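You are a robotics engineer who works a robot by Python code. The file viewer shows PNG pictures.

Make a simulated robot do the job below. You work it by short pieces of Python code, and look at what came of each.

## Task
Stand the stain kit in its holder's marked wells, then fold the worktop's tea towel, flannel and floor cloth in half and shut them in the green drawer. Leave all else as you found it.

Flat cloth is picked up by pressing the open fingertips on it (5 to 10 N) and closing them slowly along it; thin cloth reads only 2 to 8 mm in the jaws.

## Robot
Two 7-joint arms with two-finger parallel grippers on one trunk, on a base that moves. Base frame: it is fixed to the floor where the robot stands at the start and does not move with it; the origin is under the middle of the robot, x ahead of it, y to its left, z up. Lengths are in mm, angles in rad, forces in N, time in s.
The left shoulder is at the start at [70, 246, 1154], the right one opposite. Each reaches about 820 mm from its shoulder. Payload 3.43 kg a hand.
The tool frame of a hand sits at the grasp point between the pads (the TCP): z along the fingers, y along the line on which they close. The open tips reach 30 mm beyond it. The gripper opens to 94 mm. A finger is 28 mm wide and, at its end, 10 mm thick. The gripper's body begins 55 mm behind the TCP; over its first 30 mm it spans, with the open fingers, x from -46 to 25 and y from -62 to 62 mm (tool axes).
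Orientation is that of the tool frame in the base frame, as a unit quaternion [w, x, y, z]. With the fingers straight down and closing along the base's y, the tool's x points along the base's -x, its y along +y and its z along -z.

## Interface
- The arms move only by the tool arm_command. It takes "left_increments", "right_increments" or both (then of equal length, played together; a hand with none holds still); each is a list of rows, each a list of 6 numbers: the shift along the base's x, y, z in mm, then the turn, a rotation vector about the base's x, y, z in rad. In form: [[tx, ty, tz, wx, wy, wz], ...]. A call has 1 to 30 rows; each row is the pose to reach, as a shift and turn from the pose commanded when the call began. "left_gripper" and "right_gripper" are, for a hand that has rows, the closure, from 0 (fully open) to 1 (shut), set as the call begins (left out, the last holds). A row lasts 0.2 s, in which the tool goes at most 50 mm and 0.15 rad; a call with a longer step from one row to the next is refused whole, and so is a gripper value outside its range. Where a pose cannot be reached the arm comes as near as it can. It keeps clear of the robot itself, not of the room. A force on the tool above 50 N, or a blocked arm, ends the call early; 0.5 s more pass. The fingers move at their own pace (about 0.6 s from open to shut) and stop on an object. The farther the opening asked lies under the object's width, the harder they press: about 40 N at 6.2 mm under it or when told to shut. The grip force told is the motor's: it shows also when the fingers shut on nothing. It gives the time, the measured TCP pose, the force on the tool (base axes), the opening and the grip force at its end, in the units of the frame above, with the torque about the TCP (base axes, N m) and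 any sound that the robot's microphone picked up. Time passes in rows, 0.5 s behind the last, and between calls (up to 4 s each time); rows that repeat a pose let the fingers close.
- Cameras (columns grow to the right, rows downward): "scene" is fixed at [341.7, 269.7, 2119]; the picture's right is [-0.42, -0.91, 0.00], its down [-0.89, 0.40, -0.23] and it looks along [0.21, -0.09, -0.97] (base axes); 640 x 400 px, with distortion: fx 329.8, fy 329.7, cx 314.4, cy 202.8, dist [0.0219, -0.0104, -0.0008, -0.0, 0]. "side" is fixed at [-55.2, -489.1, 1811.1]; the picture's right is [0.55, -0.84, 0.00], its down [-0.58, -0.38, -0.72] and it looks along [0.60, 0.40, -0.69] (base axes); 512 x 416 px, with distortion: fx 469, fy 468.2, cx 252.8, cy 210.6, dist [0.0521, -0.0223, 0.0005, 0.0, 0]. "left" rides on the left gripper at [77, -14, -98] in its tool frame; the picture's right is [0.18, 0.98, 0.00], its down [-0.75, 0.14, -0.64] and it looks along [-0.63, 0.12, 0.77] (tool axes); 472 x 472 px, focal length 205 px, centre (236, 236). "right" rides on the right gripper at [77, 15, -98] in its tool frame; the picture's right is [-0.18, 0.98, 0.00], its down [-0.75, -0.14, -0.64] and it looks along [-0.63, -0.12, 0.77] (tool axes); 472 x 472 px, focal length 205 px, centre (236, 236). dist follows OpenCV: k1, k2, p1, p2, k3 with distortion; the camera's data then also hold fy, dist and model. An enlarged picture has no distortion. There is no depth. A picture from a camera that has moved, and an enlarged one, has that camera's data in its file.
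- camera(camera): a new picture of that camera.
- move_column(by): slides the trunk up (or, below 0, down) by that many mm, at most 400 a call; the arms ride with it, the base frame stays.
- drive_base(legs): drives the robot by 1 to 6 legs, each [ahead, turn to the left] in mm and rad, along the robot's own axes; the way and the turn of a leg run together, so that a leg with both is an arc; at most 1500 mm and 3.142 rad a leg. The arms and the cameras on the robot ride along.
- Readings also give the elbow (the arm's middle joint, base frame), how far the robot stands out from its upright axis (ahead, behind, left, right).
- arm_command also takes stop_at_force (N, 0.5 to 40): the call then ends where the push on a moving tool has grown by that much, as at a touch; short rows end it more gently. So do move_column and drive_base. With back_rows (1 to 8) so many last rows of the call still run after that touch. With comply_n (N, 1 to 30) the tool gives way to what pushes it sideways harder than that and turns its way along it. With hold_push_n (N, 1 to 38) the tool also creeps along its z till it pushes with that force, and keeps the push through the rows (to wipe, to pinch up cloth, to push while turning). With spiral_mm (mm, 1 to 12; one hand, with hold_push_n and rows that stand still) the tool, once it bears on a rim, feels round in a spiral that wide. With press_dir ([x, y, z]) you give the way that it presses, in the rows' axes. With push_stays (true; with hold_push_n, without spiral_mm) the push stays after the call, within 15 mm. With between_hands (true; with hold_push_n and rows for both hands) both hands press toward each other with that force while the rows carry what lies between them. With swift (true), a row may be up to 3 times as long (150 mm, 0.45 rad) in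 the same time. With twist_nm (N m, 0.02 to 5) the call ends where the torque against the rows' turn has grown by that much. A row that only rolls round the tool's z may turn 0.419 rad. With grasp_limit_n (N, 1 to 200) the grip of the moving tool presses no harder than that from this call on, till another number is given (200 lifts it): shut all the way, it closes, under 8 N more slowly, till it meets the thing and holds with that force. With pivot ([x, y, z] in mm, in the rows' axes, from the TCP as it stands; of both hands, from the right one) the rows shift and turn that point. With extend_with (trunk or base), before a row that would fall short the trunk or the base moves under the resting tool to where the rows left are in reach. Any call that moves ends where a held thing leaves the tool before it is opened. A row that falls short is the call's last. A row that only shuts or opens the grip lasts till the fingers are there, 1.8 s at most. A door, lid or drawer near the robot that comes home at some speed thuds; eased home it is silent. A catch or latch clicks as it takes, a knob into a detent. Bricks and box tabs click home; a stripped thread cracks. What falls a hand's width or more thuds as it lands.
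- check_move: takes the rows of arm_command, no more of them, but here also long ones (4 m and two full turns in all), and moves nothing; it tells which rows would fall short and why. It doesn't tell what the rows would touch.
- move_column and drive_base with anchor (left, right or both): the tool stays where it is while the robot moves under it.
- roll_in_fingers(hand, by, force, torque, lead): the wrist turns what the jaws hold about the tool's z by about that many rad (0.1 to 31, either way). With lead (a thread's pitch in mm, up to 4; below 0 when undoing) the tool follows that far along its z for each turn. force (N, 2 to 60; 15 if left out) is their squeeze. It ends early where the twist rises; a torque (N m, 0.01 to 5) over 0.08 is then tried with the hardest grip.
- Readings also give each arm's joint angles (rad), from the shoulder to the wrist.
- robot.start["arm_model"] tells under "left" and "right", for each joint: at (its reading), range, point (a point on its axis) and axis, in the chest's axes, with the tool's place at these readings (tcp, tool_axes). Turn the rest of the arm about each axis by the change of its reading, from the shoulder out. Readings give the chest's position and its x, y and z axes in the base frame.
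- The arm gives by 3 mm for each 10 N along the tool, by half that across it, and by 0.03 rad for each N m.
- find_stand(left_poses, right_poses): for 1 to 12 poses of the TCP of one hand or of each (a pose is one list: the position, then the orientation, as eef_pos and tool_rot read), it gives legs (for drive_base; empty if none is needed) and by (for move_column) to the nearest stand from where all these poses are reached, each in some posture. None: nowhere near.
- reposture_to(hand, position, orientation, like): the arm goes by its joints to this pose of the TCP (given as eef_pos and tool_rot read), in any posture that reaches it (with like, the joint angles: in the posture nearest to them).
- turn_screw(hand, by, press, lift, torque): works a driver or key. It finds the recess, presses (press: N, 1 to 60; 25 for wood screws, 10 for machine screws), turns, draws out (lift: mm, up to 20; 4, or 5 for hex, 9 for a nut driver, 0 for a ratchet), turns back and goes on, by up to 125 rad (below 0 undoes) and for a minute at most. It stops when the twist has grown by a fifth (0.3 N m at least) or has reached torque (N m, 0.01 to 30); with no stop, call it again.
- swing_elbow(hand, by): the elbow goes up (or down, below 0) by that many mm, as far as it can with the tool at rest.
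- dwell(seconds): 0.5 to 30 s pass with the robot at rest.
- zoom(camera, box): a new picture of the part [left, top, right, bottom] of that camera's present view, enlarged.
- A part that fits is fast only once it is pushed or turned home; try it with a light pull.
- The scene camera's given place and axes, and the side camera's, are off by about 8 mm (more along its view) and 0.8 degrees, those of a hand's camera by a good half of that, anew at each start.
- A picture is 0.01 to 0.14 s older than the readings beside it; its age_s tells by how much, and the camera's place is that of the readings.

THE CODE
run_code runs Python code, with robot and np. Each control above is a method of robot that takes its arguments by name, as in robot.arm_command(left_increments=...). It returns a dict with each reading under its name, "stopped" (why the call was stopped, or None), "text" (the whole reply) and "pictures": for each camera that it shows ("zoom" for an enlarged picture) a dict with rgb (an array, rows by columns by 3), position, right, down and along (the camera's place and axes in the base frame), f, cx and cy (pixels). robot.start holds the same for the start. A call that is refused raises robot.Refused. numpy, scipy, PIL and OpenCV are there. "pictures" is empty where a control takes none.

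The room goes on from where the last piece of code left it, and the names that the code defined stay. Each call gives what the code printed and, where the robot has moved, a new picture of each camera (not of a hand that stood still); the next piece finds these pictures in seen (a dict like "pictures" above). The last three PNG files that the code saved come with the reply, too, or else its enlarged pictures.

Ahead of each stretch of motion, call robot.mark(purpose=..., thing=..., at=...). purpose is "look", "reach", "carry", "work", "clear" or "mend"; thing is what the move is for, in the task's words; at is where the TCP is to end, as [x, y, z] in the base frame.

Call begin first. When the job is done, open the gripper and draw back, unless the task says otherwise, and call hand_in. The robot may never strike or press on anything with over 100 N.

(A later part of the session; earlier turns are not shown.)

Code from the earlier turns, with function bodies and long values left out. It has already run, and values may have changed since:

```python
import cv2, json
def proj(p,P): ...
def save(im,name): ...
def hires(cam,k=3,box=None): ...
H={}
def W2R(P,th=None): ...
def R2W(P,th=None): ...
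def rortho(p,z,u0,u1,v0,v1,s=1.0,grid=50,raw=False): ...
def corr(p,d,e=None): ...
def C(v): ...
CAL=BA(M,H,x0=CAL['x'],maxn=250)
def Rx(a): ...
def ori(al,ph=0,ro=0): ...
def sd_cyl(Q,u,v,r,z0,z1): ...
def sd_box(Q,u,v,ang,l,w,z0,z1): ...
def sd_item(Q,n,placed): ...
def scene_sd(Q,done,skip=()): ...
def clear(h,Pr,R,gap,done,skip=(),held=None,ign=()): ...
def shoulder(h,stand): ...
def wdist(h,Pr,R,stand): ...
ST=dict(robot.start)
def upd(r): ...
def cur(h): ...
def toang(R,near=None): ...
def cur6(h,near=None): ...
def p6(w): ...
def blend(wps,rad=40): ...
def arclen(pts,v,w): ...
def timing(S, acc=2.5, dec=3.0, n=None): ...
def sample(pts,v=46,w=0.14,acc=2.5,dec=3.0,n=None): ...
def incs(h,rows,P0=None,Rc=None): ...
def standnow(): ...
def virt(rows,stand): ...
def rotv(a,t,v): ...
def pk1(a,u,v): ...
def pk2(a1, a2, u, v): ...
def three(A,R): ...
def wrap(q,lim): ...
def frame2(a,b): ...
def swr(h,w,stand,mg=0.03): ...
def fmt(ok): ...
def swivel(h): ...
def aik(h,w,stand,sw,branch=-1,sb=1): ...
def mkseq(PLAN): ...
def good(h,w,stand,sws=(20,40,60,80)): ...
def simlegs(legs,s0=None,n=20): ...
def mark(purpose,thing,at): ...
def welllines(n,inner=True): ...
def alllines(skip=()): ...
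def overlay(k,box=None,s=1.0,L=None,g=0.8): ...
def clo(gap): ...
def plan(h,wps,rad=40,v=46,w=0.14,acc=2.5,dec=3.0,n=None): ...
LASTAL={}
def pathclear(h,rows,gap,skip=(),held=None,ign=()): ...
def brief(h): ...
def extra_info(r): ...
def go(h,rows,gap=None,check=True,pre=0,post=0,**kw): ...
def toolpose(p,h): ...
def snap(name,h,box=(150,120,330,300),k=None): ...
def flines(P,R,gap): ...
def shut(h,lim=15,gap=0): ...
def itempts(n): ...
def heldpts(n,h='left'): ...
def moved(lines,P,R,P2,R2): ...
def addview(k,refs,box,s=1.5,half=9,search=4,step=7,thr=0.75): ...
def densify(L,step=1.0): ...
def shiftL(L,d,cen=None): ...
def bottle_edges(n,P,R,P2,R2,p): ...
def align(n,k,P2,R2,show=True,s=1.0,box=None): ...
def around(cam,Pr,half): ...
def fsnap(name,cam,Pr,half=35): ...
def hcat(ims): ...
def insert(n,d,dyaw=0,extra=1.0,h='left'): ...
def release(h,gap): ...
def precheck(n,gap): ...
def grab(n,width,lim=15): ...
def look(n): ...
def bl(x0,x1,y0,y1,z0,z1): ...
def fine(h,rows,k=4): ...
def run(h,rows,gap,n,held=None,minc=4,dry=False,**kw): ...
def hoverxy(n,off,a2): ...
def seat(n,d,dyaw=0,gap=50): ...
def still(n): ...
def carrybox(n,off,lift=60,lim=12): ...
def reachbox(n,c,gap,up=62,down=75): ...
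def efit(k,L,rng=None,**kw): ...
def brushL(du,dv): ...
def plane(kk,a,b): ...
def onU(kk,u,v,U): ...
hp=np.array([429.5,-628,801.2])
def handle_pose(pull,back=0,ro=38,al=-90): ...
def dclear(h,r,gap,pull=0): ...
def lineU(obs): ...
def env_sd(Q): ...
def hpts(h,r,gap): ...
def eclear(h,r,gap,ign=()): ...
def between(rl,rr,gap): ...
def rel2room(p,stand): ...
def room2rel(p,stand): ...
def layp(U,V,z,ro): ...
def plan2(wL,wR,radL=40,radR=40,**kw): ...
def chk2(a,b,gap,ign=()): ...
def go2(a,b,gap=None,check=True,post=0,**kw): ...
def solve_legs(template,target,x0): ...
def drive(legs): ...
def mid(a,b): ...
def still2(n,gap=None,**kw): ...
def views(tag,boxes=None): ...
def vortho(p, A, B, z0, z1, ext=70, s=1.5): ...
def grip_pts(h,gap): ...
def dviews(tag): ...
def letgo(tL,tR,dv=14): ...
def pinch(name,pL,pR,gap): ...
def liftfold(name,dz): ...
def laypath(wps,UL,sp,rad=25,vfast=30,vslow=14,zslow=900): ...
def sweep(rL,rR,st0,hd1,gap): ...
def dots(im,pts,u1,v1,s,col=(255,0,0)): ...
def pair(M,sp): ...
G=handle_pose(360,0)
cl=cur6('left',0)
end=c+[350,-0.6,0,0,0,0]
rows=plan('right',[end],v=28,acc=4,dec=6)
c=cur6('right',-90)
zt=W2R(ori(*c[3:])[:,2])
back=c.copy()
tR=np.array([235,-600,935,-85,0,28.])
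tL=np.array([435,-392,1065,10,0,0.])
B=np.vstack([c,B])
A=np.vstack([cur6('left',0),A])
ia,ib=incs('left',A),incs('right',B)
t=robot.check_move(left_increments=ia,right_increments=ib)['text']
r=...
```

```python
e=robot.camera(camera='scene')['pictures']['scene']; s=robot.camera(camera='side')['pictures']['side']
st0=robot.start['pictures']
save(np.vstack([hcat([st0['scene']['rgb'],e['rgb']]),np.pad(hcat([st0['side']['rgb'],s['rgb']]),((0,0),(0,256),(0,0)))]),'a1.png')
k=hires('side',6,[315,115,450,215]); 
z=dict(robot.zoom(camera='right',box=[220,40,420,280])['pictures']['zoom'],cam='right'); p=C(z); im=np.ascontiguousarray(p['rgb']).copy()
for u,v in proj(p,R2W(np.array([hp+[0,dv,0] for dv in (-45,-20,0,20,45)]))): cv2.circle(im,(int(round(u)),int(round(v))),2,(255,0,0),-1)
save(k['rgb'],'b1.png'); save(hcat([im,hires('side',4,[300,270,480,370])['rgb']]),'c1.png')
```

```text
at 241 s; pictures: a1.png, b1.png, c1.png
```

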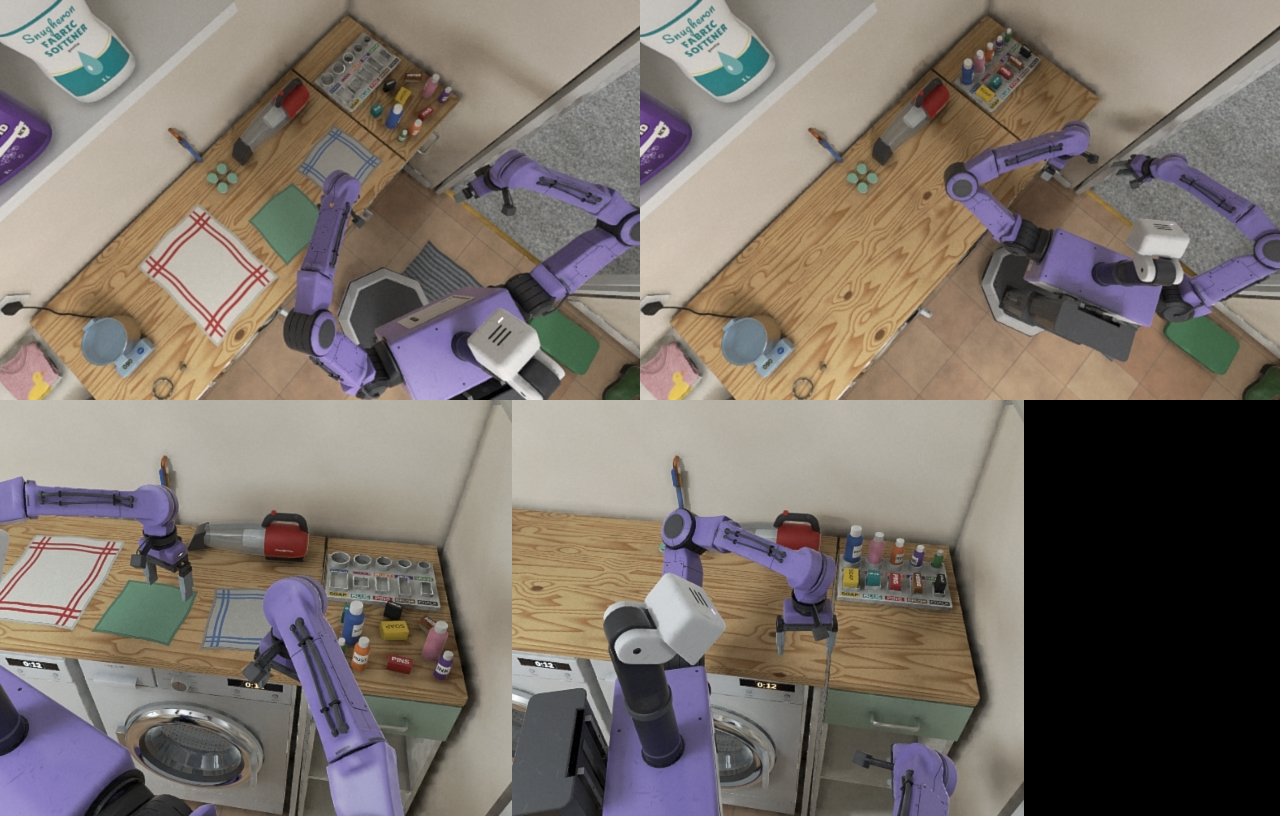

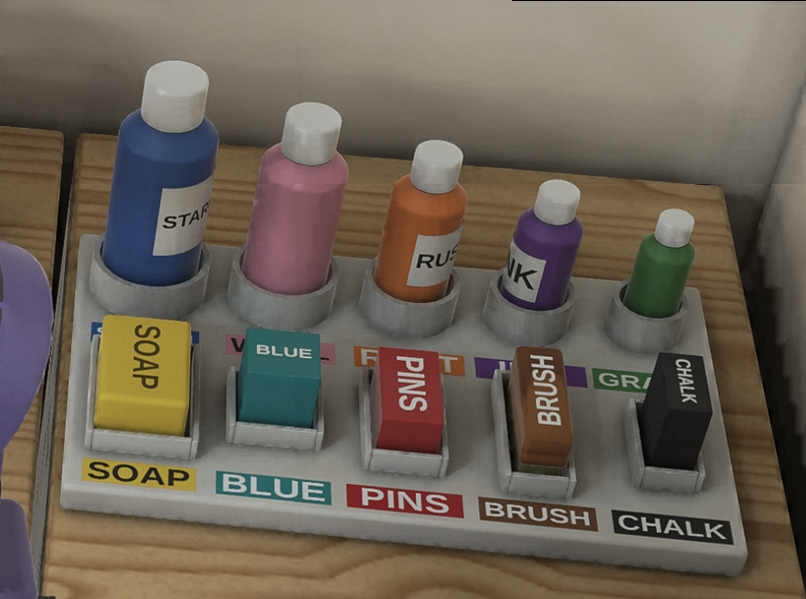

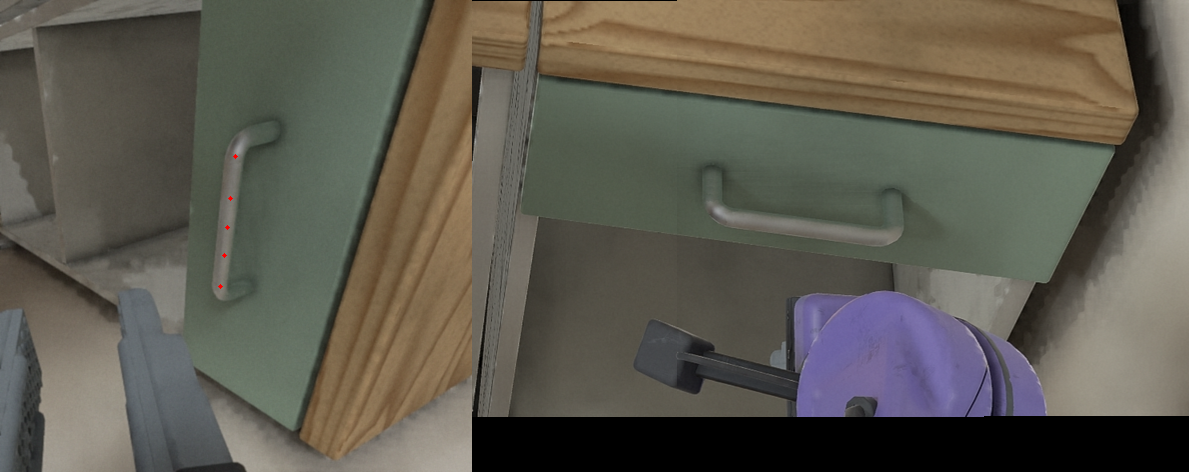

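```python
a=rortho(corr(dict(st0['scene'],cam='scene'),CAL['D']['scene'],None),2,-300,400,-850,-150,s=1.0,grid=100)
rr=dict(robot.camera(camera='right')['pictures']['right'],cam='right')
b=rortho(C(rr),2,-300,400,-850,-150,s=1.0,grid=100)
save(hcat([a,b]),'a1.png')
```

```text
at 241 s; pictures: a1.png
```

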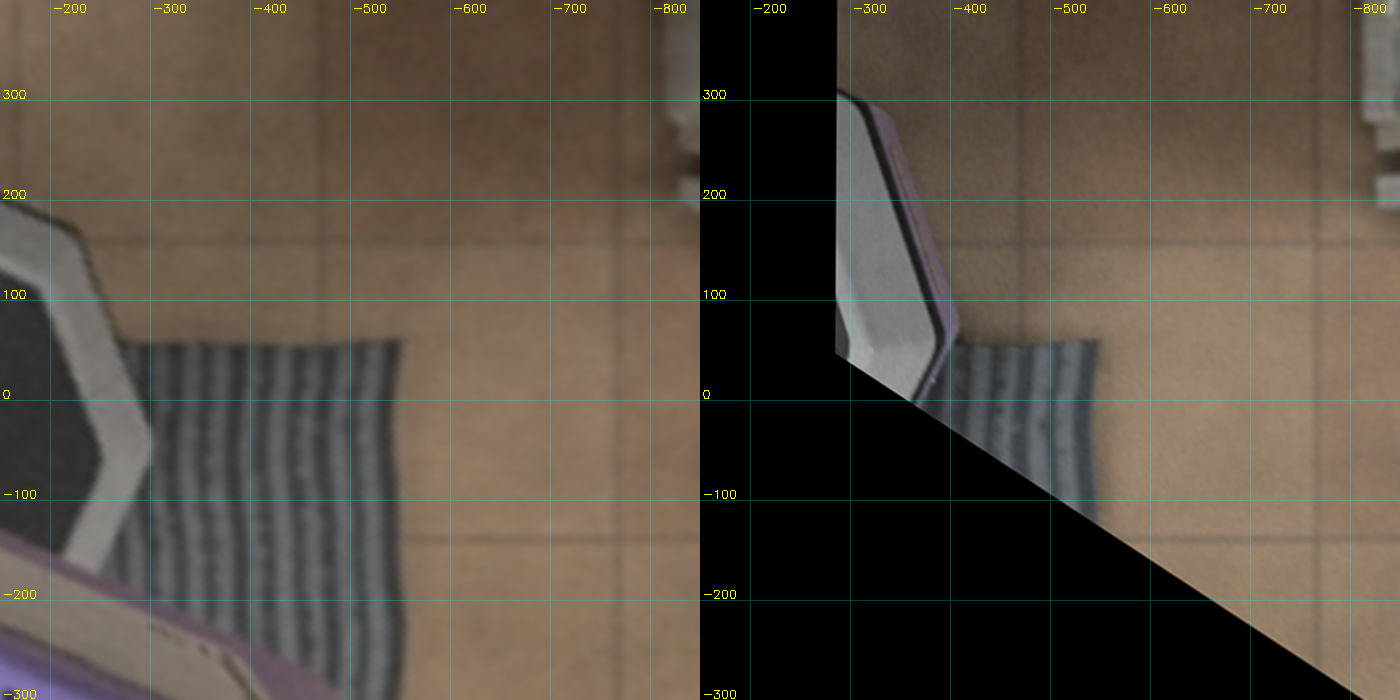

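Request:
hand_in()

```text
Handed in.
```

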